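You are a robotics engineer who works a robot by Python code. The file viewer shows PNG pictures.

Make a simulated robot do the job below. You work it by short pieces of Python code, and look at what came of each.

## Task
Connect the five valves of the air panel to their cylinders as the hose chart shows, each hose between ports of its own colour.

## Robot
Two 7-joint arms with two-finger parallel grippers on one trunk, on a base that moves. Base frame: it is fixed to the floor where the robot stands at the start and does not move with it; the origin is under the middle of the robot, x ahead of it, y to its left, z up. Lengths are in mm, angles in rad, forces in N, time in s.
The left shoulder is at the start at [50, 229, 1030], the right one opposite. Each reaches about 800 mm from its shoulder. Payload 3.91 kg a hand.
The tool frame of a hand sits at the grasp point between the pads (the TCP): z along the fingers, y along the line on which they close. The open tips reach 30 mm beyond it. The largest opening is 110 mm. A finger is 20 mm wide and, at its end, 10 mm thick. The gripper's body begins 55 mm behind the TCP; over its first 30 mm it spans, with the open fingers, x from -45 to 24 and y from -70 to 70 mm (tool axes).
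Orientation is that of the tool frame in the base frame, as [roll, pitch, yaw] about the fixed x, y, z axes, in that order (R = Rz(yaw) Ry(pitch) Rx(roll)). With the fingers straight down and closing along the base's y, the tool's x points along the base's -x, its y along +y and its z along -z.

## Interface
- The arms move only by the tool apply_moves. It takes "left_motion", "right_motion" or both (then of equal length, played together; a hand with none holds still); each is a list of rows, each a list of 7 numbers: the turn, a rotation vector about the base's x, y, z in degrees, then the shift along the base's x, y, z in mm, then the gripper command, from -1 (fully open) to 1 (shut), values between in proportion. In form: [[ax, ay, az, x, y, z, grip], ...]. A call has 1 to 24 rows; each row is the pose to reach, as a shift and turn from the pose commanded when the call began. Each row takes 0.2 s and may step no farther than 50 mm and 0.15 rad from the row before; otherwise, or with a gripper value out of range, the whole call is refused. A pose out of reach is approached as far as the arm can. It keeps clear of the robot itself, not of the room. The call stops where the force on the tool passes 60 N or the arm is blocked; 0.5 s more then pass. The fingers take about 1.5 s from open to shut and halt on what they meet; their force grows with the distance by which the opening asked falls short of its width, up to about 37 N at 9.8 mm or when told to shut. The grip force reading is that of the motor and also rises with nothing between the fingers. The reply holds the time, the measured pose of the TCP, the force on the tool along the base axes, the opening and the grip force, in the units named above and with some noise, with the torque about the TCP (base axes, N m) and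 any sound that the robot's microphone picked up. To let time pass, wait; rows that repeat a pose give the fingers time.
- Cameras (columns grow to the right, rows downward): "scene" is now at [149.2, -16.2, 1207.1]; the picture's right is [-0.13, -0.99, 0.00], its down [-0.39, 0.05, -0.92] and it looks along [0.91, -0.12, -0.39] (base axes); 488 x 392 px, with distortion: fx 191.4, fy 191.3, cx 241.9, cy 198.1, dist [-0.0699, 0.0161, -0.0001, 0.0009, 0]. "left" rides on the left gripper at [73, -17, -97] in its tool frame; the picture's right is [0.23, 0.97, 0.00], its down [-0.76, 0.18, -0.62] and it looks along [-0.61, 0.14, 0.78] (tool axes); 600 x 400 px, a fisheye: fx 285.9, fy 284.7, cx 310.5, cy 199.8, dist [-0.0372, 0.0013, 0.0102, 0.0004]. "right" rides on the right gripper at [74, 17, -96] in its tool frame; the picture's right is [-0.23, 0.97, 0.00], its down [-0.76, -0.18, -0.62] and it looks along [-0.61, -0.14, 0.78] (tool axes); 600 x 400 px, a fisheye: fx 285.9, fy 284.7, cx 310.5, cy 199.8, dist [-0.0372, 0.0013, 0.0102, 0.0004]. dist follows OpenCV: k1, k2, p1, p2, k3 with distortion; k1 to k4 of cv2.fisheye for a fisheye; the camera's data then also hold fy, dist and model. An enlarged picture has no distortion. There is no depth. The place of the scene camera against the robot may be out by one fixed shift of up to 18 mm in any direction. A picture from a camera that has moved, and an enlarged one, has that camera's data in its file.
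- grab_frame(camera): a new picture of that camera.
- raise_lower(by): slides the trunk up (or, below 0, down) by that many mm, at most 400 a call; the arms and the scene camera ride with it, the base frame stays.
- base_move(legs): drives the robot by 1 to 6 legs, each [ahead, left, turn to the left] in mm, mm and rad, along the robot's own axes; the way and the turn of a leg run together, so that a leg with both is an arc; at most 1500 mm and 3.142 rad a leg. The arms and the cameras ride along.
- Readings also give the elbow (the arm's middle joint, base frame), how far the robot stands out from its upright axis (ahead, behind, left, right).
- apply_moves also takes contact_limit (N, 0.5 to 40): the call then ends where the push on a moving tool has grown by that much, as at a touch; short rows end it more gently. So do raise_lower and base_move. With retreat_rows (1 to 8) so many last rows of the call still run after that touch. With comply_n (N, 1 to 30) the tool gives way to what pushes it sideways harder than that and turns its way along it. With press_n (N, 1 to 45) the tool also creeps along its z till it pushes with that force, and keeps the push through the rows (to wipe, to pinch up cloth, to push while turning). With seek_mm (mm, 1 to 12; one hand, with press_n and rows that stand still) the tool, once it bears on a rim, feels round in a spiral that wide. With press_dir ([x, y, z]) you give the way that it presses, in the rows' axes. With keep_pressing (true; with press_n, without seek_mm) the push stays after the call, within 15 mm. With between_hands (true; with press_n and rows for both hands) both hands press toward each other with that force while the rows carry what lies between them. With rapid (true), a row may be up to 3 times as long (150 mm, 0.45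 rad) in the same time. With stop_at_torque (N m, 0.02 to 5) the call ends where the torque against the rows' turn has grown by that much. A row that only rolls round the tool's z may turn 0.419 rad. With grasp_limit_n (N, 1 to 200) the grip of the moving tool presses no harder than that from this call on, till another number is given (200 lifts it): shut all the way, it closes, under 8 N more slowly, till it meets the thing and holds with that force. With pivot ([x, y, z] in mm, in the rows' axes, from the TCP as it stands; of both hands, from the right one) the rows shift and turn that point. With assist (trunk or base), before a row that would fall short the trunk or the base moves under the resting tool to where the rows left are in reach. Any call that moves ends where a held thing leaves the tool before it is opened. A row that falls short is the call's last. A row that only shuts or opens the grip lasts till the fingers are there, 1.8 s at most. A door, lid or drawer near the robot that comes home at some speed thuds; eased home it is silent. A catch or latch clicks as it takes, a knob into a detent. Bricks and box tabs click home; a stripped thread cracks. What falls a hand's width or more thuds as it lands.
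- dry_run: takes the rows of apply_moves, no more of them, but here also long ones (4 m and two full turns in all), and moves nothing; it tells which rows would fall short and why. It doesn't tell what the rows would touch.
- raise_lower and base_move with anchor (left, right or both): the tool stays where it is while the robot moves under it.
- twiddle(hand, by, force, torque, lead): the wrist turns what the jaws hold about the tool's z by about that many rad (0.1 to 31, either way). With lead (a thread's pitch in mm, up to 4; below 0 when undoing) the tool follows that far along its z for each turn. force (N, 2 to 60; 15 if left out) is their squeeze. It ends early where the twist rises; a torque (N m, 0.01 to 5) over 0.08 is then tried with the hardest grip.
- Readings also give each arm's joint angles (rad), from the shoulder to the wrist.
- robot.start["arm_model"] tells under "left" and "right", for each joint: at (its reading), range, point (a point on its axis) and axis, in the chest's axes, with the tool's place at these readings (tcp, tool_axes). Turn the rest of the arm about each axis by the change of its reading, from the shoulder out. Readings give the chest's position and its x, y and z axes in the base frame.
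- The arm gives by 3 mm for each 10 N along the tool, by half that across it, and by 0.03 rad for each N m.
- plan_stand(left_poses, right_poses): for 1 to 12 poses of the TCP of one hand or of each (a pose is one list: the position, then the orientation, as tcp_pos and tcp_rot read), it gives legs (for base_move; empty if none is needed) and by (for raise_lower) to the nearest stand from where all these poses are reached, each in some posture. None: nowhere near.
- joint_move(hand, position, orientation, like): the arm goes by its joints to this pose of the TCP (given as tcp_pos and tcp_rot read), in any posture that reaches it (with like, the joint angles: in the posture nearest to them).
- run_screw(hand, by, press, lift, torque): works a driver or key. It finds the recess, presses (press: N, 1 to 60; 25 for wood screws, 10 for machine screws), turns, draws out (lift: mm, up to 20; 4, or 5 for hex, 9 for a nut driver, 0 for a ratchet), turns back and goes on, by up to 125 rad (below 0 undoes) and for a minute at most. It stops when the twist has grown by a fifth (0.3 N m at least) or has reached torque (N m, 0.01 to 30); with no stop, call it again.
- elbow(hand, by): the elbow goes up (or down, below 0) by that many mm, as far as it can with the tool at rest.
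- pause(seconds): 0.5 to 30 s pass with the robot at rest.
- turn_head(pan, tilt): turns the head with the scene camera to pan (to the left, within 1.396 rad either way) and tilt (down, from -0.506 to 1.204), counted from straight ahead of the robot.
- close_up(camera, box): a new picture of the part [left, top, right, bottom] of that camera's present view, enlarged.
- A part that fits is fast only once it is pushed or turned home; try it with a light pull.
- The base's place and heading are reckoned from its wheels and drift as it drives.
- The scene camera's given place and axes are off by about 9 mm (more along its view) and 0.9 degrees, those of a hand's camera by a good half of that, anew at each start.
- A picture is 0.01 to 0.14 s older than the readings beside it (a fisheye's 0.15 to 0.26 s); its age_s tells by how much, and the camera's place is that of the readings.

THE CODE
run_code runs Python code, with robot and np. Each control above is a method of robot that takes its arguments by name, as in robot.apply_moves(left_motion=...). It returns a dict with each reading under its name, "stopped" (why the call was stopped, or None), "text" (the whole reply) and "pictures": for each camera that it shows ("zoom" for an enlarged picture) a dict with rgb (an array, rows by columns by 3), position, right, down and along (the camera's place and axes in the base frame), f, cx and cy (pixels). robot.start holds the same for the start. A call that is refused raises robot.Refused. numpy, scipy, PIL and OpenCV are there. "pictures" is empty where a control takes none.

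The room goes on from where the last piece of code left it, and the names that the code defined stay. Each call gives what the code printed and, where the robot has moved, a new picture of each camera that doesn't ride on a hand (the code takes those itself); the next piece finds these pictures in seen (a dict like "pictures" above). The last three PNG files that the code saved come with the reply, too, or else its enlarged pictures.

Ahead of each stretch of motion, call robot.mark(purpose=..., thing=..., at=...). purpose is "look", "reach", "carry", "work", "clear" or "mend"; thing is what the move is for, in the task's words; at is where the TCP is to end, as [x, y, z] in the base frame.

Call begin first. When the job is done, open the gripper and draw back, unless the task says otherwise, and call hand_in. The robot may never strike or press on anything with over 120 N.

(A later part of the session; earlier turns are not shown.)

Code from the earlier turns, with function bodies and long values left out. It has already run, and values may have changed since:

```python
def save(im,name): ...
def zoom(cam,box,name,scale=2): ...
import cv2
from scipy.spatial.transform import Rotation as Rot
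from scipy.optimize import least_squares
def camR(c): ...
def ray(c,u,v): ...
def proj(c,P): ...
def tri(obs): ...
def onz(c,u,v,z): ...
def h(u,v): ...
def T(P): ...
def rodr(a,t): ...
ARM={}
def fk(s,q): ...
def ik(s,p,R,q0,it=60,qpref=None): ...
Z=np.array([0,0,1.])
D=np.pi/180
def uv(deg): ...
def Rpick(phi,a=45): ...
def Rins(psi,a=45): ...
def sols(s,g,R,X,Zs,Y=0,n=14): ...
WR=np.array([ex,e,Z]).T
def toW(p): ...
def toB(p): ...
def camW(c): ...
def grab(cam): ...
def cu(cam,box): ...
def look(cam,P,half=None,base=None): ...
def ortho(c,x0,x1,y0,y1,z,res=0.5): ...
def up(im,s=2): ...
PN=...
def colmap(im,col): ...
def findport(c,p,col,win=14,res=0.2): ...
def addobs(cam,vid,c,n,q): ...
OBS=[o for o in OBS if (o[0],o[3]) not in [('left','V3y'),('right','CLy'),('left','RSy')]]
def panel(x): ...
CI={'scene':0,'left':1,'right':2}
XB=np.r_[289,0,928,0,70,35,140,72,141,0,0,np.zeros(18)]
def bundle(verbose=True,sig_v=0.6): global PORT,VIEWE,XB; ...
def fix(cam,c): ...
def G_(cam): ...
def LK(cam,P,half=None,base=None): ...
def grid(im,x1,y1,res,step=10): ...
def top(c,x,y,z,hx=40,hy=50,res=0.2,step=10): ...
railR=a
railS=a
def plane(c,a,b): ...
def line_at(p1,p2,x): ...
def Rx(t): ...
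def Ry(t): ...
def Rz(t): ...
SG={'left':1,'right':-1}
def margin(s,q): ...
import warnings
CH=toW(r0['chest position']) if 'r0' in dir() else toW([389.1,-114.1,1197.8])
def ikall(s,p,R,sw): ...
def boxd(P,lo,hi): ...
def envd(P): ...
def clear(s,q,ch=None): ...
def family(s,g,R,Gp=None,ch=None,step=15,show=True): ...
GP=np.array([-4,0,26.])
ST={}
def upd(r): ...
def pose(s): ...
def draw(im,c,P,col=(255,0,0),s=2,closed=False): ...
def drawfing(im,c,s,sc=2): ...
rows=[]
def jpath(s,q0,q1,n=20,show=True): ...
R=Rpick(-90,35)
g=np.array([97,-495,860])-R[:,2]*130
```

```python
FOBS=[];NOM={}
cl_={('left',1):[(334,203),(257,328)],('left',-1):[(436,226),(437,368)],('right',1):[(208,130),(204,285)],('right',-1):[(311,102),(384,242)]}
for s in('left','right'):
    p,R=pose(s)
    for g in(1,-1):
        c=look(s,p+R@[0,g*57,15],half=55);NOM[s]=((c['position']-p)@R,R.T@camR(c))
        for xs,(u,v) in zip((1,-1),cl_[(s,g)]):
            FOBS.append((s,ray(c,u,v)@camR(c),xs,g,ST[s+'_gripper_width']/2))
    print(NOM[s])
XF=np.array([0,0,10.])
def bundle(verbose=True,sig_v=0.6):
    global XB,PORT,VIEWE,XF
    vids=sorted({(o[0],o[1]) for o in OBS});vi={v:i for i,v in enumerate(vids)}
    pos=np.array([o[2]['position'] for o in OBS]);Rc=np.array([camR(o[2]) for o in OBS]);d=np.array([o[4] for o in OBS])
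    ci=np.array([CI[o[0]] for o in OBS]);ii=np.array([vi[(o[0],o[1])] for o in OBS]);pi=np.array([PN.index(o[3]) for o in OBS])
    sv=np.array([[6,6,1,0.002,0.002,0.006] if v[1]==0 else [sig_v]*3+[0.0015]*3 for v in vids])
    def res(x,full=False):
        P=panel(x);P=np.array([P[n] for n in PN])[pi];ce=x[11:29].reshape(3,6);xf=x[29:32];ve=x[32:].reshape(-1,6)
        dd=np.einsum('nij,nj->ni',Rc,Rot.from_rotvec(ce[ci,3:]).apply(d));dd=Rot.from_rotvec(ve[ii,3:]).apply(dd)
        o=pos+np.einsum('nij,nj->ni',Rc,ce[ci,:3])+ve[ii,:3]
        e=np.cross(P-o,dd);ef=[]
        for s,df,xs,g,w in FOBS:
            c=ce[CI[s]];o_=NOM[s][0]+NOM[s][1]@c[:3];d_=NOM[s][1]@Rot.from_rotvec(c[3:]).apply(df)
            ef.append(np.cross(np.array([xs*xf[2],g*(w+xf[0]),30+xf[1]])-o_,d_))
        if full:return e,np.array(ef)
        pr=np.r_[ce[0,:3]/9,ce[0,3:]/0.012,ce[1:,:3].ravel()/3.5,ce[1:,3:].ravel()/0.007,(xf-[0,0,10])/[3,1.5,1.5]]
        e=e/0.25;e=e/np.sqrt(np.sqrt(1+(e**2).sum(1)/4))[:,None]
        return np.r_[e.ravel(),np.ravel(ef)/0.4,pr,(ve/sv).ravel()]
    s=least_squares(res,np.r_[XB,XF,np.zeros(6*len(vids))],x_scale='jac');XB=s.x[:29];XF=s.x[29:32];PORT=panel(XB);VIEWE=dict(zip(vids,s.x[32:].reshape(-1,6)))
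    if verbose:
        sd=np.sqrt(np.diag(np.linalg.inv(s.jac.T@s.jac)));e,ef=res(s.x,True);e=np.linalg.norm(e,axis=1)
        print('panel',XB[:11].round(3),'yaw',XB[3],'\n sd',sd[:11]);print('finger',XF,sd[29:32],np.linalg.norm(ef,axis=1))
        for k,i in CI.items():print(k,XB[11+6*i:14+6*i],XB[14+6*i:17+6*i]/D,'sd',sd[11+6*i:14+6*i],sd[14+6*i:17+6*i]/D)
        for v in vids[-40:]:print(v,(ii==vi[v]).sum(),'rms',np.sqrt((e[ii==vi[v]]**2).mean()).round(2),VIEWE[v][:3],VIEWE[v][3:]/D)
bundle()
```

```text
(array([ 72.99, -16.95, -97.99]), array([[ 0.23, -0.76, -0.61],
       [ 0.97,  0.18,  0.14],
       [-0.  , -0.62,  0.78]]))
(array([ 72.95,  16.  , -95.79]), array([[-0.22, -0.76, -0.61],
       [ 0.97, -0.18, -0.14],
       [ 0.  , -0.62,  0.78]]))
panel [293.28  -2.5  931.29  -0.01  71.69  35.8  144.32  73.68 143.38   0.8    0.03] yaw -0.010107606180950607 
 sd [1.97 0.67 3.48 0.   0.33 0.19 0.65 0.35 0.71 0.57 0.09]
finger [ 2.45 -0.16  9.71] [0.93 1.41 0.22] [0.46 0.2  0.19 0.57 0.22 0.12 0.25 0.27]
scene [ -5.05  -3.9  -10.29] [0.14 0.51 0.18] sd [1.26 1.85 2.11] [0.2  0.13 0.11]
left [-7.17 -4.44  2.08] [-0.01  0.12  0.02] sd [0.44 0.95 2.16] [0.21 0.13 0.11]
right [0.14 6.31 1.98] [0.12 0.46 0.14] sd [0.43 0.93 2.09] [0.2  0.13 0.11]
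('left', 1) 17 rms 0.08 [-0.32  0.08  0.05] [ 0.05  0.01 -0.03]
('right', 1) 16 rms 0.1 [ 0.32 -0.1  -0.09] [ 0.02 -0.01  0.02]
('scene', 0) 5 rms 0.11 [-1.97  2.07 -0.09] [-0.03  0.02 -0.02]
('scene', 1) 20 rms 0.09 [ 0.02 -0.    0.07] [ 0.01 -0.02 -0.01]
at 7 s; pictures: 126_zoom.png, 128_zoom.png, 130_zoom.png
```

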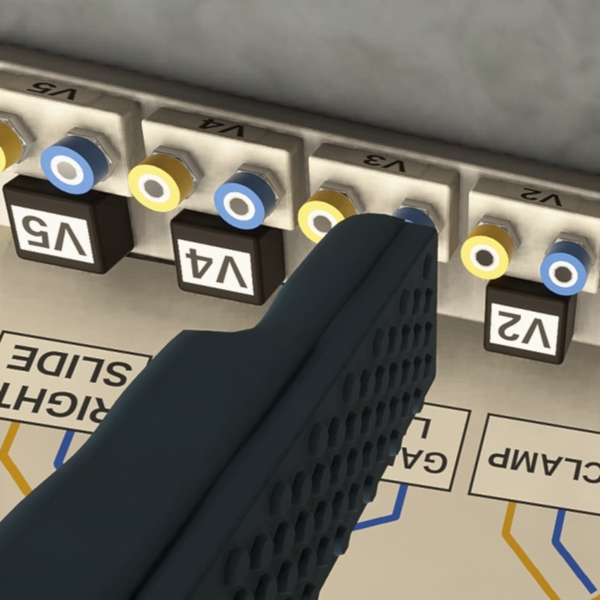

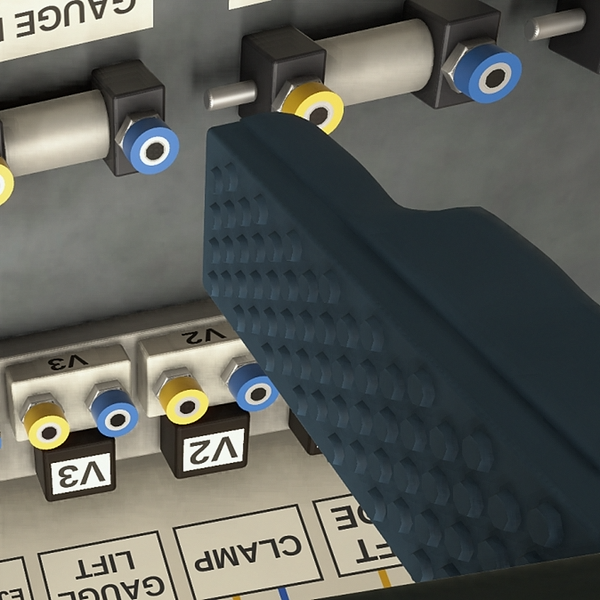

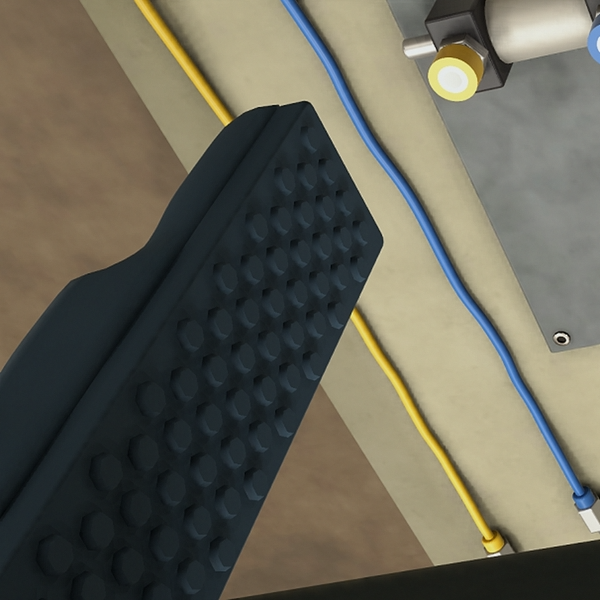

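```python
r=robot.grab_frame(camera='right');print(r['text']);print(r.keys())
ch2=CH+[0,0,72]
for n,g,R in [('y3R30',(97,-495,860),Rpick(-90,30)),('pre',(97,-445,930),Rpick(-90,30)),('RSy30',(290,-326,945),Rins(0,30)),('y3L45',(91,-52,860),Rpick(90,45)),('V4y',(436,-90,945),Rins(-25,45)),('y5n',(220,-490,860),Rpick(180,25)),('far',(470,-430,860),Rpick(-15,45)),('V5',(436,-126,945),Rins(80,45))]:
    print(n);o=family('right',g,R,step=20,ch=ch2,show=False)
    for sw,q,c_,k,el in o:
        if c_>-5 and abs(q[4])<1.9 and q[1]<1.57:print('  ',sw,q,k,int(c_),el.round())
```

```text
taken
dict_keys(['stopped', 'text', 'taken', 'pictures'])
y3R30
   0 [-0.03 -0.02  0.59  1.98 -0.43 -1.63 -2.25] rail 6 [-142. -232.  959.]
   20 [-0.17  0.23  0.4   1.98 -0.22 -1.72 -1.97] rail 6 [-181. -306.  971.]
   40 [-0.27  0.5   0.24  1.98  0.02 -1.75 -1.67] rail 6 [-200. -381. 1005.]
   60 [-0.32  0.79  0.07  1.98  0.25 -1.71 -1.37] rail 6 [-198. -448. 1057.]
   100 [ 0.    1.34 -0.63  1.98  0.64 -1.45 -0.84] rail -1 [-132. -527. 1188.]
   120 [ 1.51  1.38 -2.32  1.98  0.77 -1.26 -0.61] rail 6 [ -76. -529. 1252.]
pre
   0 [-0.01 -0.01  0.43  2.21 -0.5  -1.92 -2.24] self 14 [-134. -234.  960.]
   100 [ 0.69  1.44 -1.22  2.21  0.81 -1.62 -0.69] rail 39 [-106. -532. 1230.]
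RSy30
   0 [-0.12 -0.05  0.37  2.07  0.4  -0.96 -0.43] self 4 [-166. -221.  960.]
   20 [-0.2   0.24  0.19  2.07  0.35 -0.85 -0.07] self 49 [-189. -304.  971.]
   40 [-0.23  0.53  0.02  2.07  0.24 -0.76  0.33] table 62 [-191. -385. 1005.]
   60 [-0.2   0.82 -0.19  2.07  0.08 -0.71  0.78] rail 3 [-172. -452. 1057.]
   100 [ 0.63  1.29 -1.32  2.07 -0.26 -0.77  1.69] rail 10 [ -83. -520. 1188.]
   120 [ 1.54  1.2  -2.38  2.07 -0.36 -0.87  2.08] rail 51 [ -23. -511. 1251.]
y3L45
   0 [-0.24  0.03 -0.1   2.05  0.78 -1.67  1.81] self 13 [-204. -233.  964.]
   20 [-0.18  0.31 -0.3   2.05  0.95 -1.43  2.01] table 41 [-184. -317.  975.]
   40 [-0.05  0.58 -0.55  2.05  1.09 -1.17  2.17] table 41 [-144. -389. 1004.]
   60 [ 0.2   0.8  -0.9   2.05  1.18 -0.9   2.32] rail 12 [ -90. -439. 1050.]
   100 [ 1.09  0.89 -1.97  2.05  1.23 -0.33  2.69] rail 25 [  35. -456. 1166.]
   120 [ 1.44  0.71 -2.41  2.05  0.27 -0.08 -2.45] table 41 [  91. -420. 1222.]
V4y
   20 [ 0.66 -0.07 -0.63  1.25 -0.34 -1.43  1.04] self 7 [  55. -195. 1037.]
   40 [ 0.8   0.08 -0.92  1.25 -0.08 -1.47  1.24] self 31 [  84. -236. 1063.]
   60 [ 0.98  0.17 -1.23  1.25  0.18 -1.46  1.45] self 50 [ 112. -263. 1104.]
   80 [ 1.18  0.21 -1.55  1.25  0.43 -1.4   1.65] self 61 [ 136. -273. 1154.]
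   100 [ 1.38  0.18 -1.88  1.25  0.67 -1.29  1.83] self 62 [ 154. -265. 1207.]
   120 [ 1.57  0.09 -2.19  1.25  0.9  -1.14  1.98] self 55 [ 162. -240. 1257.]
   140 [ 1.71 -0.05 -2.48  1.25  1.12 -0.97  2.11] self 40 [ 160. -201. 1297.]
y5n
far
   -60 [ 0.92 -0.14  1.22  0.94 -0.38 -0.72  2.37] self 22 [ 101. -204. 1086.]
   -40 [ 0.78 -0.06  0.89  0.94 -0.23 -0.77  2.59] self 25 [  79. -224. 1058.]
   -20 [ 0.68  0.05  0.58  0.94 -0.08 -0.8   2.82] self 35 [  58. -255. 1039.]
   40 [ 0.63  0.5  -0.36  0.94  0.37 -0.73 -2.79] table 41 [  28. -370. 1058.]
   60 [ 0.72  0.63 -0.73  0.94  0.5  -0.66 -2.56] table 41 [  33. -400. 1087.]
   80 [ 0.88  0.73 -1.14  0.94  0.62 -0.57 -2.33] rail 34 [  45. -420. 1122.]
   100 [ 1.09  0.76 -1.6   0.94  0.71 -0.47 -2.08] rail 41 [  63. -426. 1159.]
   120 [ 1.29  0.72 -2.05  0.94  0.76 -0.36 -1.79] table 41 [  85. -418. 1194.]
   140 [ 1.45  0.62 -2.46  0.94  0.69 -0.26 -1.39] table 41 [ 107. -398. 1222.]
V5
   -60 [ 1.1  -0.22  1.06  0.7  -0.22 -1.65 -1.81] self 21 [ 129. -178. 1140.]
   -40 [ 1.01 -0.14  0.72  0.7   0.12 -1.66 -1.69] self 25 [ 121. -197. 1118.]
   -20 [ 0.95 -0.04  0.38  0.7   0.45 -1.62 -1.57] self 33 [ 114. -222. 1103.]
   0 [ 0.92  0.07  0.06  0.7   0.78 -1.55 -1.47] self 45 [ 110. -251. 1098.]
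   20 [ 0.93  0.19 -0.27  0.7   1.1  -1.45 -1.4 ] self 57 [ 108. -281. 1103.]
   40 [ 0.99  0.3  -0.62  0.7   1.43 -1.34 -1.37] self 69 [ 110. -307. 1118.]
   40 [ 0.99  0.3  -0.62  0.7  -1.72  1.34  1.78] self 69 [ 110. -307. 1118.]
   60 [ 1.07  0.38 -0.97  0.7   1.75 -1.22 -1.37] self 79 [ 116. -327. 1140.]
   60 [ 1.07  0.38 -0.97  0.7  -1.39  1.22  1.77] self 79 [ 116. -327. 1140.]
   80 [ 1.19  0.43 -1.35  0.7  -1.04  1.1   1.73] self 86 [ 123. -338. 1167.]
   100 [ 1.32  0.43 -1.73  0.7  -0.67  1.01  1.64] self 88 [ 132. -339. 1195.]
   120 [ 1.44  0.39 -2.11  0.7  -0.27  0.95  1.51] self 86 [ 141. -329. 1222.]
   140 [ 1.54  0.31 -2.47  0.7   0.14  0.95  1.36] self 80 [ 150. -311. 1244.]
at 7 s; pictures: none, as the robot has not moved
```

```python
for s,p in (('left',[73,-17,-97.]),('right',[74,17,-96.])):
    c=robot.start['pictures'][s];R=Rot.from_euler('xyz',robot.start[s+'_tcp_rot']).as_matrix()
    g=SG[s];M=np.array([[0.23*g,0.97,0],[-0.76,0.18*g,-0.62],[-0.61,0.14*g,0.78]]).T
    print((c['position']-robot.start[s+'_tcp_pos'])@R,(R.T@camR(c)).round(4).tolist())
for dz in(0,72):
  print('======',dz)
  for n,g,R in [('y2Rpre',(96,60,900),Rpick(-90,40)),('y2R',(96,24,860),Rpick(-90,40)),('CLy',(294,110,945),Rins(0,40)),('Lend',(130,400,860),Rpick(105,45)),('Lpre',(135,380,910),Rpick(105,45)),('V1y',(438,126,945),Rins(-70,45)),('V2b',(438,90,945),Rins(45,45)),('y4n',(210,435,860),Rpick(180,25)),('far',(470,430,860),Rpick(15,45))]:
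    print(n);o=family('left',g,R,step=20,ch=CH+[0,0,dz],show=False)
    for sw,q,c_,k,el in o:
        if c_>-5 and q[5]<0 and q[1]<1.57 and sw>-10:print('  ',sw,q,k,int(c_),el.round())
```

```text
[ 73.09 -17.09 -97.73] [[0.229, -0.7626, -0.6051], [0.9734, 0.18, 0.1416], [0.001, -0.6215, 0.7834]]
[ 73.03  15.94 -96.89] [[-0.2262, -0.7613, -0.6076], [0.9741, -0.1782, -0.1395], [-0.0021, -0.6234, 0.7819]]
====== 0
y2Rpre
   20 [ 0.03  0.31 -0.3   2.33  0.98 -1.77  2.38] table 54 [-121.  321.  902.]
   40 [ 0.17  0.6  -0.52  2.33  1.12 -1.48  2.54] table 63 [-88. 399. 943.]
   60 [ 0.43  0.85 -0.84  2.33  1.22 -1.18  2.67] wall 68 [ -46.  454. 1008.]
   80 [ 0.9   0.99 -1.37  2.33  1.28 -0.88  2.79] wall 42 [  -1.  480. 1086.]
   100 [ 1.47  0.96 -1.99  2.33  1.31 -0.56  2.92] wall 48 [  43.  474. 1170.]
y2R
   0 [-0.1   0.03 -0.28  2.23  0.69 -1.82  2.14] self 0 [-159.  234.  887.]
   20 [ 0.02  0.32 -0.47  2.23  0.87 -1.6   2.36] table 48 [-126.  318.  901.]
   40 [ 0.21  0.57 -0.71  2.23  1.   -1.34  2.55] table 48 [-79. 388. 939.]
   60 [ 0.51  0.77 -1.07  2.23  1.08 -1.07  2.72] table 48 [-25. 433. 997.]
   80 [ 0.94  0.85 -1.55  2.23  1.12 -0.79  2.9 ] table 48 [  30.  450. 1069.]
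   120 [ 1.7   0.59 -2.4   2.23  0.7  -0.25 -2.58] table 48 [ 116.  392. 1217.]
CLy
   20 [ 0.28  0.21 -0.6   2.16 -0.17 -1.56  0.61] table 11 [-49. 284. 908.]
   40 [ 0.49  0.44 -0.84  2.16 -0.02 -1.59  0.92] table 35 [ -2. 349. 950.]
   60 [ 0.78  0.6  -1.16  2.16  0.14 -1.57  1.23] table 88 [  44.  392. 1015.]
   80 [ 1.15  0.67 -1.55  2.16  0.29 -1.5   1.53] table 88 [  85.  408. 1094.]
   100 [ 1.52  0.62 -1.95  2.16  0.41 -1.39  1.83] table 88 [ 115.  394. 1178.]
   120 [ 1.82  0.46 -2.28  2.16  0.5  -1.26  2.12] table 88 [ 131.  354. 1257.]
   140 [ 2.04  0.23 -2.53  2.16  0.54 -1.1   2.41] self 65 [ 130.  290. 1321.]
Lend
   100 [ 1.27  1.02 -1.83  1.99  1.   -1.93 -0.24] wall 36 [  20.  485. 1139.]
   120 [ 1.69  0.87 -2.38  1.99  1.22 -1.67 -0.11] table 41 [  62.  459. 1209.]
Lpre
   120 [ 1.85  0.83 -2.4   2.06  1.36 -1.72 -0.1 ] wall 70 [  65.  451. 1245.]
V1y
   0 [ 0.85  0.06  0.05  1.07  0.75 -1.64 -1.13] self 39 [  98.  250. 1009.]
   20 [ 0.87  0.23 -0.25  1.07  1.05 -1.5  -1.02] self 60 [  95.  297. 1017.]
   40 [ 0.94  0.39 -0.58  1.07  1.34 -1.33 -0.95] self 79 [  97.  339. 1041.]
   60 [ 1.08  0.52 -0.94  1.07  1.63 -1.15 -0.94] self 95 [ 101.  371. 1077.]
   80 [ 1.27  0.59 -1.34  1.07  1.95 -0.97 -0.98] table 101 [ 109.  388. 1122.]
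   100 [ 1.48  0.6  -1.76  1.07  2.33 -0.82 -1.11] table 101 [ 118.  389. 1169.]
   120 [ 1.67  0.53 -2.17  1.07  2.79 -0.72 -1.32] self 101 [ 127.  373. 1213.]
V2b
   20 [ 0.89 -0.21 -0.61  1.05 -0.43 -1.71  1.27] self 0 [  95.  155. 1020.]
   40 [ 1.   -0.08 -0.9   1.05 -0.1  -1.76  1.44] self 20 [ 118.  189. 1043.]
   60 [ 1.15  0.   -1.2   1.05  0.24 -1.74  1.62] self 36 [ 138.  212. 1079.]
   80 [ 1.32  0.04 -1.5   1.05  0.56 -1.68  1.78] self 44 [ 153.  223. 1122.]
   100 [ 1.49  0.02 -1.81  1.05  0.87 -1.56  1.92] self 45 [ 161.  219. 1168.]
   120 [ 1.65 -0.04 -2.12  1.05  1.16 -1.41  2.01] self 39 [ 161.  201. 1212.]
   140 [ 1.78 -0.15 -2.41  1.05  1.45 -1.24  2.06] self 26 [ 152.  171. 1247.]
y4n
   80 [ 0.93  1.   -1.04  1.3   1.36 -1.88  0.23] wall 39 [   4.  483. 1098.]
   100 [ 1.32  1.05 -1.66  1.3   1.64 -1.67  0.25] wall 32 [  18.  489. 1154.]
   120 [ 1.69  0.97 -2.25  1.3   1.92 -1.46  0.2 ] wall 44 [  40.  477. 1207.]
far
   20 [ 0.6   0.38 -0.02  1.16  0.22 -1.   -2.99] table 41 [ 31. 346. 972.]
   40 [ 0.64  0.57 -0.34  1.16  0.39 -0.94 -2.77] table 41 [ 25. 392. 996.]
   60 [ 0.76  0.73 -0.7   1.16  0.54 -0.85 -2.54] table 41 [  27.  428. 1034.]
   80 [ 0.97  0.84 -1.15  1.16  0.68 -0.74 -2.32] table 41 [  38.  450. 1080.]
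   100 [ 1.25  0.87 -1.66  1.16  0.79 -0.61 -2.09] table 41 [  54.  456. 1129.]
   120 [ 1.52  0.81 -2.15  1.16  0.86 -0.47 -1.84] table 41 [  76.  444. 1175.]
====== 72
y2Rpre
   0 [-0.17  0.02 -0.14  2.18  0.71 -1.81  1.96] self 10 [-182.  235.  961.]
   20 [-0.1   0.32 -0.32  2.18  0.9  -1.58  2.18] self 56 [-160.  322.  973.]
   40 [ 0.04  0.6  -0.56  2.18  1.03 -1.33  2.36] self 78 [-120.  396. 1008.]
   60 [ 0.31  0.82 -0.91  2.18  1.12 -1.05  2.51] wall 74 [ -69.  447. 1062.]
   80 [ 0.75  0.95 -1.43  2.18  1.18 -0.76  2.68] wall 51 [ -11.  470. 1128.]
   100 [ 1.26  0.9  -2.    2.18  1.16 -0.47  2.89] wall 59 [  46.  462. 1198.]
   120 [ 1.61  0.71 -2.43  2.18  0.81 -0.2  -2.87] self 78 [  95.  424. 1264.]
y2R
   0 [-0.18  0.05 -0.28  2.05  0.67 -1.62  1.97] self 2 [-186.  241.  962.]
   20 [-0.07  0.32 -0.49  2.05  0.83 -1.41  2.19] table 48 [-152.  321.  973.]
   40 [ 0.12  0.56 -0.76  2.05  0.95 -1.18  2.39] table 48 [-102.  385. 1004.]
   60 [ 0.42  0.74 -1.13  2.05  1.03 -0.92  2.58] table 48 [ -43.  426. 1052.]
   80 [ 0.82  0.8  -1.6   2.05  1.05 -0.66  2.79] table 48 [  20.  438. 1111.]
   120 [ 1.49  0.54 -2.42  2.05  0.32 -0.21 -2.34] table 48 [ 123.  378. 1234.]
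CLy
   20 [ 0.16  0.25 -0.62  2.04 -0.24 -1.32  0.69] self 43 [-85. 296. 973.]
   40 [ 0.37  0.46 -0.89  2.04 -0.13 -1.38  0.99] self 73 [ -33.  355. 1009.]
   60 [ 0.67  0.61 -1.23  2.04 -0.01 -1.4   1.3 ] table 88 [  21.  392. 1065.]
   80 [ 1.03  0.65 -1.64  2.04  0.12 -1.39  1.6 ] table 88 [  73.  401. 1134.]
   100 [ 1.37  0.57 -2.03  2.04  0.23 -1.33  1.91] table 88 [ 115.  383. 1207.]
   120 [ 1.64  0.4  -2.34  2.04  0.32 -1.25  2.21] table 88 [ 143.  338. 1276.]
Lend
   0 [ 0.01  0.    0.08  1.81 -0.82 -1.88 -1.62] self 11 [-126.  232.  960.]
   100 [ 1.06  0.94 -1.78  1.81  0.88 -1.83 -0.24] table 41 [  23.  469. 1169.]
   120 [ 1.44  0.81 -2.3   1.81  1.11 -1.59 -0.09] table 41 [  72.  446. 1227.]
Lpre
   100 [ 1.23  0.93 -1.85  1.93  1.01 -1.91 -0.19] wall 53 [  38.  468. 1198.]
   120 [ 1.61  0.79 -2.35  1.93  1.23 -1.65 -0.06] wall 81 [  80.  441. 1264.]
V1y
   0 [ 0.79  0.06  0.05  0.93  0.75 -1.5  -1.27] self 36 [  86.  249. 1067.]
   20 [ 0.81  0.21 -0.26  0.93  1.05 -1.37 -1.17] self 54 [  85.  290. 1074.]
   40 [ 0.88  0.35 -0.59  0.93  1.34 -1.22 -1.11] self 72 [  89.  326. 1094.]
   60 [ 0.99  0.46 -0.95  0.93  1.65 -1.06 -1.09] self 86 [  97.  354. 1124.]
   80 [ 1.15  0.52 -1.34  0.93  1.99 -0.91 -1.14] self 95 [ 108.  369. 1161.]
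   100 [ 1.33  0.53 -1.74  0.93  2.38 -0.78 -1.26] self 98 [ 121.  370. 1200.]
   120 [ 1.49  0.47 -2.14  0.93  2.84 -0.7  -1.47] self 95 [ 134.  356. 1237.]
V2b
   20 [ 0.82 -0.21 -0.64  0.91 -0.44 -1.55  1.38] self -4 [  83.  153. 1077.]
   40 [ 0.93 -0.11 -0.94  0.91 -0.13 -1.6   1.53] self 13 [ 105.  181. 1097.]
   60 [ 1.07 -0.04 -1.25  0.91  0.19 -1.59  1.68] self 27 [ 125.  200. 1126.]
   80 [ 1.21 -0.01 -1.56  0.91  0.5  -1.54  1.83] self 35 [ 142.  206. 1162.]
   100 [ 1.36 -0.03 -1.87  0.91  0.81 -1.44  1.95] self 36 [ 153.  201. 1200.]
   120 [ 1.5  -0.1  -2.18  0.91  1.1  -1.32  2.04] self 31 [ 157.  183. 1236.]
   140 [ 1.61 -0.2  -2.48  0.91  1.4  -1.17  2.09] self 21 [ 153.  156. 1265.]
y4n
   60 [ 0.62  0.77 -0.58  1.14  0.95 -1.93  0.07] table 67 [  -1.  439. 1093.]
   80 [ 0.82  0.9  -1.03  1.14  1.27 -1.75  0.16] wall 58 [   9.  463. 1138.]
   100 [ 1.12  0.95 -1.56  1.14  1.56 -1.57  0.19] wall 50 [  28.  472. 1185.]
   120 [ 1.42  0.91 -2.1   1.14  1.86 -1.38  0.16] wall 58 [  53.  464. 1229.]
   140 [ 1.62  0.78 -2.55  1.14  2.18 -1.2   0.08] table 67 [  81.  440. 1266.]
far
   40 [ 0.63  0.5  -0.37  0.95  0.36 -0.73 -2.78] table 41 [  28.  373. 1057.]
   60 [ 0.72  0.63 -0.73  0.95  0.49 -0.66 -2.55] table 41 [  33.  403. 1086.]
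   80 [ 0.88  0.73 -1.15  0.95  0.61 -0.58 -2.32] table 41 [  46.  423. 1121.]
   100 [ 1.09  0.76 -1.6   0.95  0.7  -0.48 -2.06] table 41 [  64.  429. 1159.]
   120 [ 1.3   0.72 -2.05  0.95  0.74 -0.37 -1.77] table 41 [  85.  421. 1194.]
   140 [ 1.45  0.62 -2.46  0.95  0.68 -0.26 -1.38] table 41 [ 108.  400. 1223.]
at 7 s; pictures: none, as the robot has not moved
```

```python
for s,p in (('left',[73,-17,-97.]),('right',[74,17,-96.])):
    g=SG[s];M=np.array([[0.228*g,0.9737,0],[-0.762,0.179*g,-0.6225],[-0.606,0.1415*g,0.7826]]).T;U,_,Vt=np.linalg.svd(M)
    NOM[s]=(np.array(p),U@Vt)
bundle(verbose=False);print(XB[:11],XF)
from scipy.ndimage import map_coordinates,gaussian_filter
DIM=dict(rs=3.5,ls=12.5,rh=9.0,lh=22.0,rc=6.25,lc=9.5)
# plug frame: origin = centre of the hex's front face, z toward the stem tip
def frame(d,ref=Z):
    d=np.array(d,float);d/=np.linalg.norm(d);x=np.cross(ref,d);x/=np.linalg.norm(x);return np.array([x,np.cross(d,x),d]).T
def inside(Q,dm,eps=0.25):
    r=np.hypot(Q[...,0],Q[...,1]);z=Q[...,2]
    hx=np.max([np.abs(Q[...,0]*np.cos(a)+Q[...,1]*np.sin(a)) for a in(np.pi/6,np.pi/2,5*np.pi/6)],0)
    return ((z>-eps*2)&(z<dm['ls']-2)&(r<dm['rs']-eps))|((z<-eps)&(z>-dm['lh']+eps)&(hx<dm['rh']*0.866-eps))|((z<-dm['lh']+2*eps)&(z>-dm['lh']-dm['lc']+eps)&(r<dm['rc']-eps))|((z<-dm['lh']-dm['lc']+1)&(z>-60)&(r<2.7))
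def edges(o,dm):
    P=[];Tn=[];Wt=[]
    def seg(a,b,n,w=1.):
        a=np.array(a,float);b=np.array(b,float)
        for t in (np.arange(n)+0.5)/n:P.append(a+(b-a)*t);Tn.append(b-a);Wt.append(w)
    ao=np.arctan2(o[1],o[0]);ro=np.hypot(o[0],o[1])
    for r,z0,z1,n in((dm['rs'],0.5,dm['ls']-3,10),(dm['rc'],-dm['lh']-0.5,-dm['lh']-dm['lc']+1.5,7)):
        for g in(1,-1):
            a=ao+g*np.arccos(min(r/ro,1));seg([r*np.cos(a),r*np.sin(a),z0],[r*np.cos(a),r*np.sin(a),z1],n)
    V=[np.array([dm['rh']*np.cos(k*np.pi/3),dm['rh']*np.sin(k*np.pi/3),0]) for k in range(7)];L=np.array([0,0,-dm['lh']])
    for k in range(6):
        seg(V[k]+L*0.06,V[k]+L*0.94,10,0.7)
        seg(V[k]*0.9+V[k+1]*0.1-[0,0,.2],V[k]*0.1+V[k+1]*0.9-[0,0,.2],4);seg(V[k]*0.9+V[k+1]*0.1+L+[0,0,.2],V[k]*0.1+V[k+1]*0.9+L+[0,0,.2],4)
    for a in np.arange(0,2*np.pi,np.pi/10):
        u=np.array([np.cos(a),np.sin(a),0]);t=np.array([-u[1],u[0],0])
        if u@o<0.2*np.linalg.norm(o) and u@o>-0.99*ro or False:
            pass
        P.append(u*dm['rc']+L);Tn.append(t);Wt.append(0.7)
    # tip: rounded end, silhouette of a ring of radius rs-2.2 grown by 2.2
    v=o/np.linalg.norm(o);e1=np.cross(v,Z);e1/=np.linalg.norm(e1);e2=np.cross(e1,v)
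    for b in np.linspace(0.45,np.pi-0.45,9):
        n=np.cos(b)*e1+np.sin(b)*e2;hh=np.array([n[0],n[1],0]);hh/=max(np.linalg.norm(hh),0.3)
        P.append(np.array([0,0,dm['ls']-2.6])+hh*(dm['rs']-2.6)+2.6*n);Tn.append(np.cross(v,n));Wt.append(1.)
    P=np.array(P);Tn=np.array(Tn);Tn/=np.linalg.norm(Tn,axis=1)[:,None]
    return P,Tn,np.array(Wt)
def visible(P,o,dm):
    d=o-P;d/=np.linalg.norm(d,axis=1)[:,None]
    return ~inside(P[:,None]+d[:,None]*np.arange(0.6,45,0.6)[None,:,None],dm).any(1)
def fingocc(Pw,o,hands):
    occ=np.zeros(len(Pw),bool)
    for p,R,w in hands:
        d=o-Pw;n=np.linalg.norm(d,axis=1)[:,None];Q=((Pw[:,None]+(d/n)[:,None]*np.r_[np.arange(0.5,40,1.),np.arange(40,300,4.)][None,:,None])-p)@R
        ok=np.r_[np.arange(0.5,40,1.),np.arange(40,300,4.)][None]<n-25
        x,y,z=Q[...,0],np.abs(Q[...,1]),Q[...,2]
        m=((np.abs(x)<11)&(y>w/2+0.5)&(y<w/2+13)&(z<31)&(z>-60))|((np.abs(x)<12)&(y>w/2)&(y<w/2+20)&(z<10)&(z>-60))|((x>-46)&(x<26)&(y<72)&(z<-54)&(z>-200))
        occ|=(m&ok).any(1)
    return occ
def fitplug(cams,p0,R0,sig=(3,3,3,0.1,0.1,0.3),hands=(),ranges=(3,2,1.2,0.8,0.6),dm=None,prior=None,fitdim=False):
    dm=dict(dm or DIM);x=np.zeros(6);keys=list(dm);dx=np.zeros(6)
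    def PR(x): return p0+R0@x[:3],R0@Rot.from_rotvec([x[3],x[4],0]).as_matrix()@Rz(x[5])
    ims=[gaussian_filter((c['rgb']/255.)**0.6,(0.8,0.8,0)) for c in cams]
    for rg in ranges:
        p,R=PR(x);data=[];dcur={k:dm[k]+dx[i] for i,k in enumerate(keys)}
        for c,im in zip(cams,ims):
            o=(c['position']-p)@R;P,Tn,Wt=edges(o,dcur);Pw=p+P@R.T
            ok=visible(P,o,dcur)&~fingocc(Pw,c['position'],hands)
            u=proj(c,Pw);t=proj(c,Pw+0.1*Tn@R.T)-u;t/=np.linalg.norm(t,axis=1)[:,None]+1e-9;nn=np.c_[-t[:,1],t[:,0]]
            ppm=np.linalg.norm(proj(c,p+c['right'])-proj(c,p));H,W_=im.shape[:2]
            ok&=(u[:,0]>8)&(u[:,0]<W_-8)&(u[:,1]>8)&(u[:,1]<H-8)
            ss=np.linspace(-1,1,41)*max(rg*ppm,2.5);S=u[:,None]+nn[:,None]*ss[None,:,None];gr=0;st=max(0.7,0.15*ppm)
            for ch in range(3):
                f=lambda A:map_coordinates(im[...,ch],[A[...,1],A[...,0]],order=1,mode='nearest')
                gr=gr+(sum(f(S+nn[:,None]*st+k*t[:,None]*st)-f(S-nn[:,None]*st+k*t[:,None]*st) for k in(-2,0,2))/3)**2
            gr=np.sqrt(gr);sc=gr*np.exp(-0.5*(np.linspace(-1,1,41)*1.2)**2);j=sc.argmax(1);g_=gr[np.arange(len(j)),j]
            ok&=(j>0)&(j<40)&(g_>0.025)
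            data.append((c,o,ok,u+nn*ss[j][:,None],nn,ppm,Wt*np.sqrt(np.clip(g_/0.1,0,1))))
        def res(xx):
            p,R=PR(xx[:6]);out=[];dd={k:dm[k]+(xx[6+i] if fitdim else 0) for i,k in enumerate(keys)}
            for c,o,ok,tg,nn,ppm,w in data:
                P=edges(o,dd)[0] if fitdim else cache[id(c)]
                e=((proj(c,p+P[ok]@R.T)-tg[ok])*nn[ok]).sum(1)/ppm/np.hypot(0.15,0.5/ppm);s0=max(1,rg*2)
                out.append(w[ok]*np.sign(e)*s0*np.sqrt(np.log1p((e/s0)**2))*0.5)
            out.append(xx[:6]/np.array(sig))
            if fitdim:out.append(xx[6:]/0.7)
            if prior:out.append(prior(p,R))
            return np.concatenate(out)
        cache={id(d[0]):edges(d[1],dcur)[0] for d in data}
        s=least_squares(res,np.r_[x,dx] if fitdim else x,x_scale='jac',max_nfev=30);x=s.x[:6]
        if fitdim:dx=s.x[6:]
    p,R=PR(x);sd=np.sqrt(np.diag(np.linalg.inv(s.jac.T@s.jac)))
    return p,R,dict(x=x,sd=sd[:6],n=[int(d[2].sum()) for d in data],cost=s.cost/max(1,sum(d[2].sum() for d in data)),dim={k:round(dm[k]+dx[i],2) for i,k in enumerate(keys)})
def overlay(c,p,R,hands=(),size=500,span=75,extra=None,dm=None):
    dm=dm or DIM;o=(c['position']-p)@R;P,_,_=edges(o,dm);Pw=p+P@R.T;ok=visible(P,o,dm)&~fingocc(Pw,c['position'],hands)
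    u0=proj(c,p-R[:,2]*5)[0];ppm=np.linalg.norm(proj(c,p+c['right'])-proj(c,p));k=size/(span*ppm)
    M=np.array([[k,0,size/2-k*u0[0]],[0,k,size/2-k*u0[1]]]);im=cv2.warpAffine((255*(c['rgb']/255.)**0.75).astype(np.uint8),M,(size,size),flags=cv2.INTER_CUBIC)
    for u in proj(c,Pw[ok])*k+M[:,2]:cv2.circle(im,(int(u[0]*16),int(u[1]*16)),20,(255,0,0),-1,cv2.LINE_AA,4)
    for Q in (extra or []):cv2.polylines(im,[np.round((proj(c,Q)*k+M[:,2])*16).astype(np.int32)],False,(0,255,0),1,cv2.LINE_AA,4)
    return im
def aim(cam,P,span=90):
    # enlarged picture that holds a ball of that span round P
    base=G_(cam);P=np.array(P,float);U=proj(base,P+span/2*np.vstack([np.eye(3),-np.eye(3)]));u,v=proj(base,P)[0]
    Wd,Hh=(488,392) if cam=='scene' else (600,400)
    hw=max(np.abs(U-[u,v]).max(),40 if cam=='scene' else 50);hh=hw*(0.8 if cam=='scene' else 1)
    for k in(1,1.3,1.8,2.5,4):
        b=[max(0,u-hw*k),max(0,v-hh*k),min(Wd,u+hw*k),min(Hh,v+hh*k)]
        if b[2]-b[0]<10 or b[3]-b[1]<10:continue
        c=fix(cam,cu(cam,np.round(b)));q=proj(c,P+span*0.3*np.vstack([np.eye(3),-np.eye(3)]))
        if q.min()>0 and q[:,0].max()<c['rgb'].shape[1] and q[:,1].max()<c['rgb'].shape[0]:return c
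    return fix(cam,cu(cam,[0,0,Wd,Hh]))
cams=[aim(c,(125,-255,862)) for c in('scene','left','right')]
save(np.hstack([top(c,125,-255,862,hy=40) for c in cams]),'a.png')
cams2=[aim(c,(96,15,862)) for c in('left','right')]
save(np.hstack([top(c,90,15,862,hx=50) for c in cams2]),'b.png')
```

```text
[294.22  -2.58 931.87  -0.01  71.74  35.83 144.45  73.75 143.5    0.93   0.03] [2.75 0.13 9.75]
at 7 s; pictures: a.png, b.png
```

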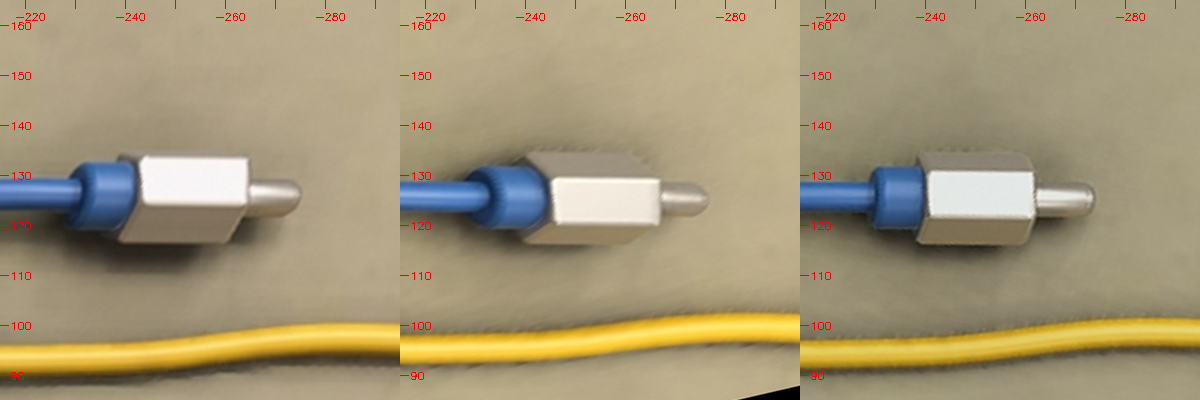

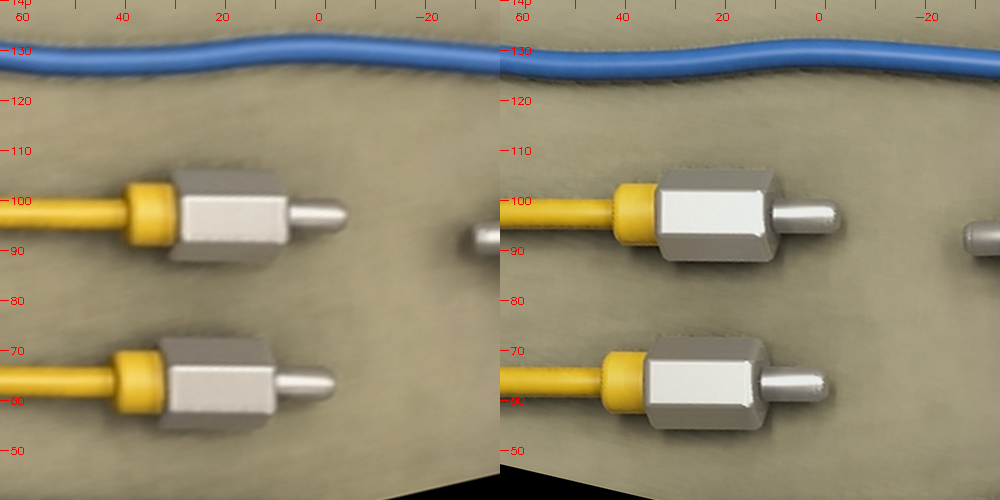

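```python
p,R,inf=fitplug(cams,np.array([125.5,-261.,863]),frame(uv(-90)),fitdim=True,ranges=(2,1.5,1,0.8,0.6));print(p,R[:,2],inf)
t=[overlay(c,p,R,size=400,dm=inf['dim']) for c in cams]
p2,R2,inf2=fitplug(cams2,np.array([97,9.,863]),frame(uv(-90)),fitdim=True,ranges=(2,1.5,1,0.8,0.6));print(p2,R2[:,2],inf2)
t2=[overlay(c,p2,R2,size=400,dm=inf2['dim']) for c in cams2]
save(np.vstack([np.hstack(t),np.hstack(t2+[t2[0]*0])]),'a.png')
```

```text
[ 124.54 -260.2   862.97] [-0.04 -1.    0.03] {'x': array([-0.96, -0.03, -0.8 , -0.03, -0.04, -0.05]), 'sd': array([0.07, 0.25, 0.17, 0.01, 0.  , 0.02]), 'n': [120, 107, 119], 'cost': np.float64(0.05563506114099671), 'dim': {'rs': np.float64(2.7), 'ls': np.float64(13.11), 'rh': np.float64(8.82), 'lh': np.float64(21.48), 'rc': np.float64(6.2), 'lc': np.float64(9.5)}}
[ 96.29   9.99 862.89] [-0.03 -1.    0.02] {'x': array([-0.71, -0.11, -0.99, -0.02, -0.03, -0.08]), 'sd': array([0.07, 0.48, 0.2 , 0.02, 0.  , 0.02]), 'n': [115, 98], 'cost': np.float64(0.07443427387803486), 'dim': {'rs': np.float64(2.69), 'ls': np.float64(12.67), 'rh': np.float64(8.7), 'lh': np.float64(21.02), 'rc': np.float64(6.15), 'lc': np.float64(9.5)}}
at 7 s; pictures: a.png
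```

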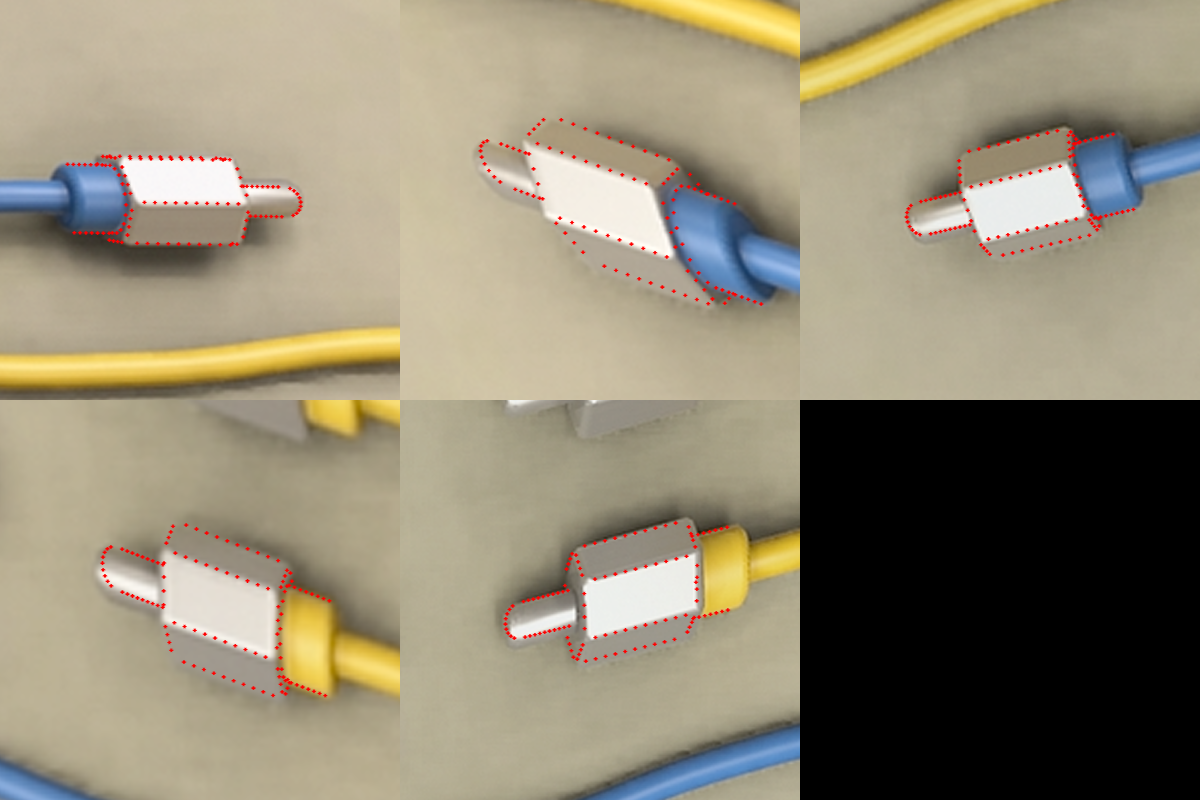

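```python
from scipy.interpolate import PchipInterpolator,CubicSpline
from scipy.spatial.transform import RotationSpline,Slerp
DIM=dict(rs=3.3,ls=12.8,rh=8.9,lh=21.6,rc=6.2,lc=9.5)
GRIP={'left':-1.,'right':-1.};CMD={}
def gcmd(w): return float(np.clip(1-2*w/110,-1,1))
def chest(): 
    return toW(ST['chest position'])
ST['chest position']=[389.1,-114.1,1197.8]
def OPt(a=45,back=1.5,drop=7.):
    R=Rpick(0,a);C=-uv(0)*(20*np.cos(a*D)+back)-Z*drop;return R.T@(-(C-R@[-10,0,30]))
def cur(s): return CMD.get(s) or pose(s)
def plan(s,wps,ref=np.zeros(3),step=42,rstep=0.135,start=None,ease=True,minrows=1):
    # wps: (point, R) of the tool-fixed point ref; smooth path through them
    p0,R0=start or cur(s);P=np.array([p0+R0@ref]+[w[0] for w in wps],float);Rs=Rot.from_matrix([R0]+[w[1] for w in wps])
    L=np.maximum(np.linalg.norm(np.diff(P,axis=0),axis=1)/step,(Rs[1:]*Rs[:-1].inv()).magnitude()/rstep)+1e-3;t=np.r_[0,np.cumsum(L)]
    fp=PchipInterpolator(t,P);fr=Slerp(t,Rs);tt=np.linspace(0,t[-1],600);RR=fr(tt);PP=fp(tt)-RR.apply(ref)
    c=np.r_[0,np.cumsum(np.maximum(np.linalg.norm(np.diff(PP,axis=0),axis=1)/step,(RR[1:]*RR[:-1].inv()).magnitude()/rstep)+1e-9)]
    n=max(minrows,int(np.ceil(c[-1]+(1.0 if ease and c[-1]>1.5 else 0))));w=np.ones(n)
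    if ease and n>2:w[0]=0.6;w[-1]=0.45
    ti=np.interp(np.cumsum(w)/w.sum()*c[-1],c,tt);Rr=fr(np.clip(ti,0,t[-1]))
    return [(p,R) for p,R in zip(fp(ti)-Rr.apply(ref),Rr.as_matrix())]
def sim(s,path,q=None,ch=None,show=3):
    q=np.array(ST[s+'_joint angles'] if q is None else q);ch=chest() if ch is None else ch;worst={};bad=0
    for i,(p,R) in enumerate(path):
        q,ep,er,pts=ik(s,p-ch,R,q);e,el=clear(s,q,ch);bad=max(bad,ep,er*100)
        for k in e:worst[k]=int(min(worst.get(k,1e9),e[k]))
        if show and(i%show==show-1 or i==len(path)-1):print(i,p.round(),q,el.round(),round(ep,1))
    print('rows',len(path),'clear',worst,'err',round(bad,1));return q
def rows_(s,path,grips):
    p0,R0=cur(s)
    return [[float(v) for v in np.r_[WR@Rot.from_matrix(R@R0.T).as_rotvec()/D,WR@(p-p0),g]] for (p,R),g in zip(path,grips)]
def brief(r,s):
    p,R=pose(s);f=np.array(r[s+'_wrist_force'])@WR
    print(s,'t',r['clock'],'tcp',p.round(1),'F',f.round(1),'w',r[s+'_gripper_width'],'gf',r[s+'_grasp_force'],'q',np.array(r[s+'_joint angles']),'el',toW(r[s+'_elbow']).round(),'ch',chest().round(1),'stop',r['stopped'])
    known=('clock','left_','right_','trunk travel','robot x','stands out','chest','head pan')
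    for l in r['text'].split('\n'):
        if not l.startswith(known):print('  >>',l)
def run(paths,grips=None,check=True,**kw):
    # paths: {hand: [(p,R)...]} ; grips: {hand: value or list}
    n=max(len(v) for v in paths.values());grips=grips or {};G={}
    for s in paths:
        g=grips.get(s,GRIP[s]);g=list(g) if np.ndim(g) else [g]
        paths[s]=list(paths[s])+[paths[s][-1]]*(n-len(paths[s]));G[s]=g+[g[-1]]*(n-len(g))
    k=int(np.ceil(n/24));cuts=np.linspace(0,n,k+1).round().astype(int)
    for a,b in zip(cuts[:-1],cuts[1:]):
        args={s+'_motion':rows_(s,paths[s][a:b],G[s][a:b]) for s in paths}
        if check:
            d=robot.dry_run(**args)
            if 'every row is in reach' not in d['text']:print('DRY',d['text']);raise RuntimeError('dry run')
        r=upd(robot.apply_moves(**args,**kw))
        for s in paths:
            GRIP[s]=G[s][b-1];CMD[s]=paths[s][b-1];brief(r,s)
            p,R=pose(s);print('   err',(p-CMD[s][0]).round(1),(Rot.from_matrix(R@CMD[s][1].T).as_rotvec()/D).round(2))
            if r['stopped'] or kw.get('press_n') or kw.get('comply_n') or np.linalg.norm(p-CMD[s][0])>5:CMD[s]=None
        if r['stopped']:break
    return r
def mark(purpose,thing,p): robot.mark(purpose=purpose,thing=thing,at=[float(v) for v in toB(p)])
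a=42;OP=OPt(a);print(OP)
Rp=Rpick(-90.5,a);o=np.array([96.5,10,863.])
ch2=CH+[0,0,75];p0,R0=pose('left')
path=plan('left',[(o-Rp[:,2]*170+Z*60,Rp),(o-Rp[:,2]*40+Z*8,Rp)],OP,start=(p0+Z*75,R0))
sim('left',path,ch=ch2)
```

```text
[ 6.84  0.   35.75]
2 [ 202.  190. 1356.] [ 2.29  0.73 -1.7   1.58  2.29 -1.87  1.26] [  36.  424. 1432.] 0.0
5 [ 159.  188. 1284.] [ 2.24  0.96 -1.77  1.9   2.35 -1.61  1.65] [   6.  473. 1390.] 0.0
8 [ 125.  178. 1201.] [ 2.15  1.17 -1.88  2.19  2.28 -1.29  1.96] [ -29.  509. 1343.] 0.0
11 [ 103.  162. 1110.] [ 1.97  1.31 -2.06  2.37  2.05 -0.91  2.24] [ -55.  525. 1302.] 0.0
14 [  97.  121. 1007.] [ 1.72  1.1  -2.26  2.33  1.66 -0.46  2.51] [   5.  501. 1283.] 0.1
17 [ 97.  66. 923.] [ 1.41  0.82 -2.2   2.15  1.11 -0.31  3.  ] [  71.  445. 1225.] 0.0
rows 18 clear {'table': 86, 'rail': 567, 'wall': -4, 'chart': 360, 'self': 79} err 0.2
at 7 s; pictures: none, as the robot has not moved
```

```python
path=plan('left',[(np.array([190,10,1130.]),Rpick(-115,25)),(o-Rp[:,2]*40+Z*8,Rp)],OP,start=(p0+Z*75,R0))
sim('left',path,ch=ch2,show=2)
CH=ch2
for sw,q,*_ in family('left',o-Rp[:,2]*90+Z*15,Rp,OP,step=10,show=False):
    if q[5]<0 and 20<=sw<=90:print(sw,q,jpath('left',ST['left_joint angles'],q,show=(sw==40)))
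```

```text
1 [ 246.  140. 1375.] [ 2.27  0.48 -1.69  1.32  2.21 -1.91  1.11] [  71.  357. 1453.] 0.0
3 [ 241.   91. 1328.] [ 2.2   0.44 -1.73  1.4   2.29 -1.75  1.43] [  86.  345. 1441.] 0.0
5 [ 230.   55. 1275.] [ 2.14  0.44 -1.78  1.52  2.33 -1.55  1.72] [  97.  345. 1425.] 0.0
7 [ 215.   34. 1217.] [ 2.07  0.47 -1.84  1.67  2.32 -1.32  1.98] [ 104.  353. 1406.] 0.0
9 [ 198.   30. 1155.] [ 2.01  0.53 -1.93  1.83  2.26 -1.07  2.21] [ 106.  371. 1384.] 0.0
11 [ 170.   35. 1080.] [ 1.91  0.61 -2.07  2.02  2.1  -0.74  2.37] [ 103.  395. 1352.] 0.0
13 [ 138.   44. 1008.] [ 1.83  0.64 -2.28  2.13  1.83 -0.4   2.57] [ 104.  403. 1326.] 0.1
15 [104.  61. 938.] [ 1.54  0.76 -2.28  2.16  1.19 -0.29  3.  ] [  87.  433. 1252.] 0.0
16 [ 97.  66. 923.] [ 1.41  0.82 -2.2   2.15  1.11 -0.31  3.  ] [  71.  446. 1225.] 0.0
rows 17 clear {'table': 86, 'rail': 518, 'wall': 76, 'chart': 356, 'self': 79} err 0.1
20 [-0.09  0.31 -0.18  2.26  1.01 -1.72  2.18] ({'table': 88, 'rail': 527, 'wall': 146, 'chart': 353, 'self': 56}, np.float64(92.92475924208215))
30 [-0.05  0.46 -0.28  2.26  1.09 -1.59  2.26] ({'table': 103, 'rail': 543, 'wall': 146, 'chart': 343, 'self': 77}, np.float64(87.7288116586343))
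0.0 [ 245.  189. 1408.] [-0. -0. -1.] [  54.  375. 1459.]
0.1 [ 262.  165. 1335.] [-0.06 -0.02 -1.  ] [  89.  377. 1409.]
0.2 [ 265.  142. 1265.] [-0.11 -0.07 -0.99] [ 113.  379. 1353.]
0.3 [ 257.  121. 1202.] [-0.16 -0.14 -0.98] [ 123.  381. 1294.]
0.4 [ 241.  103. 1148.] [-0.19 -0.23 -0.95] [ 119.  383. 1234.]
0.5 [ 220.   88. 1101.] [-0.21 -0.33 -0.92] [ 103.  386. 1176.]
0.6 [ 196.   78. 1063.] [-0.22 -0.43 -0.88] [  74.  389. 1124.]
0.7 [ 171.   73. 1032.] [-0.2  -0.52 -0.83] [  34.  392. 1080.]
0.8 [ 147.   75. 1006.] [-0.15 -0.6  -0.79] [ -14.  395. 1046.]
0.9 [123.  84. 985.] [-0.08 -0.65 -0.75] [ -69.  398. 1024.]
1.0 [ 97.  99. 967.] [-0.01 -0.67 -0.74] [-127.  402. 1015.]
40 [ 0.01  0.61 -0.39  2.26  1.16 -1.44  2.33] ({'table': 122, 'rail': 561, 'wall': 120, 'chart': 332, 'self': 82}, np.float64(87.18608268344894))
50 [ 0.1   0.75 -0.52  2.26  1.21 -1.29  2.39] ({'table': 130, 'rail': 574, 'wall': 87, 'chart': 322, 'self': 82}, np.float64(90.0651266317258))
60 [ 0.23  0.88 -0.69  2.26  1.26 -1.14  2.45] ({'table': 130, 'rail': 584, 'wall': 61, 'chart': 313, 'self': 82}, np.float64(95.58535584859422))
70 [ 0.42  0.99 -0.92  2.26  1.31 -0.99  2.5 ] ({'table': 130, 'rail': 592, 'wall': 41, 'chart': 306, 'self': 82}, np.float64(103.70535725463333))
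80 [ 0.68  1.06 -1.23  2.26  1.35 -0.83  2.55] ({'table': 130, 'rail': 596, 'wall': 30, 'chart': 301, 'self': 82}, np.float64(113.44354491841392))
90 [ 1.    1.08 -1.59  2.26  1.38 -0.68  2.6 ] ({'table': 130, 'rail': 598, 'wall': 26, 'chart': 297, 'self': 82}, np.float64(123.91063326965875))
at 7 s; pictures: none, as the robot has not moved
```

```python
def jmove(s,p,R,q):
    r=upd(robot.joint_move(hand=s,position=[float(v) for v in toB(p)],orientation=[float(v) for v in Rot.from_matrix(WR@R).as_euler('xyz')],like=[float(v) for v in q]))
    CMD[s]=(p,R) if not r['stopped'] else None;brief(r,s);pp,RR=pose(s);print('   err',(pp-p).round(1),(Rot.from_matrix(RR@R.T).as_rotvec()/D).round(2));return r
def posture(s,p,R,sw,branch=-1):
    c=[q for q in ikall(s,p-chest(),R,sw) if margin(s,q)>0 and q[5]*branch>0 and q[1]<1.6];return c[0] if c else None
mark('reach','yellow hose plug for CLAMP',o-Rp@OP)
r=upd(robot.raise_lower(by=75));CH=chest();brief(r,'left')
pj=o-Rp[:,2]*130+Z*15-Rp@OP;q=posture('left',pj,Rp,55);print(q,jpath('left',ST['left_joint angles'],q,show=False))
r=jmove('left',pj,Rp,q)
path=plan('left',[(o-Rp[:,2]*35+Z*3,Rp)],OP,minrows=5)
r=run({'left':path},{'left':gcmd(27)})
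```

```text
left t 8.1 tcp [ 245.5  187.8 1407.3] F [-0.3 -0.2  0. ] w 109.8 gf 0.0 q [ 2.32  0.55 -1.67  1.29  2.13 -2.02  0.84] el [  59.  375. 1460.] ch [-198.5    1.7 1273.5] stop None
[ 0.1   0.84 -0.42  2.31  1.34 -1.31  2.4 ] ({'table': 160, 'rail': 599, 'wall': 65, 'chart': 334, 'self': 90}, np.float64(85.85963244180799))
left t 12.7 tcp [ 98.2 125.  997. ] F [ 0.1  0.4 -0.1] w 109.8 gf 0.0 q [ 0.11  0.87 -0.43  2.32  1.35 -1.29  2.41] el [-105.  462. 1066.] ch [-199.4    0.7 1271.9] stop None
   err [ 0.6 -1.   0.4] [ 0.06 -0.24 -0.19]
left t 14.1 tcp [ 96.2  62.3 915. ] F [ 0.7  0.2 -0.1] w 26.9 gf 0.1 q [ 0.09  0.64 -0.66  2.14  1.06 -1.2   2.36] el [-109.  406. 1017.] ch [-199.4    0.6 1271.9] stop None
  >> left joints allow a turn about the tool's z of: [6.283, -1.047]
   err [-0.8 -0.1  1. ] [ 0.06  0.11 -0.16]
at 14 s; pictures: scene
```

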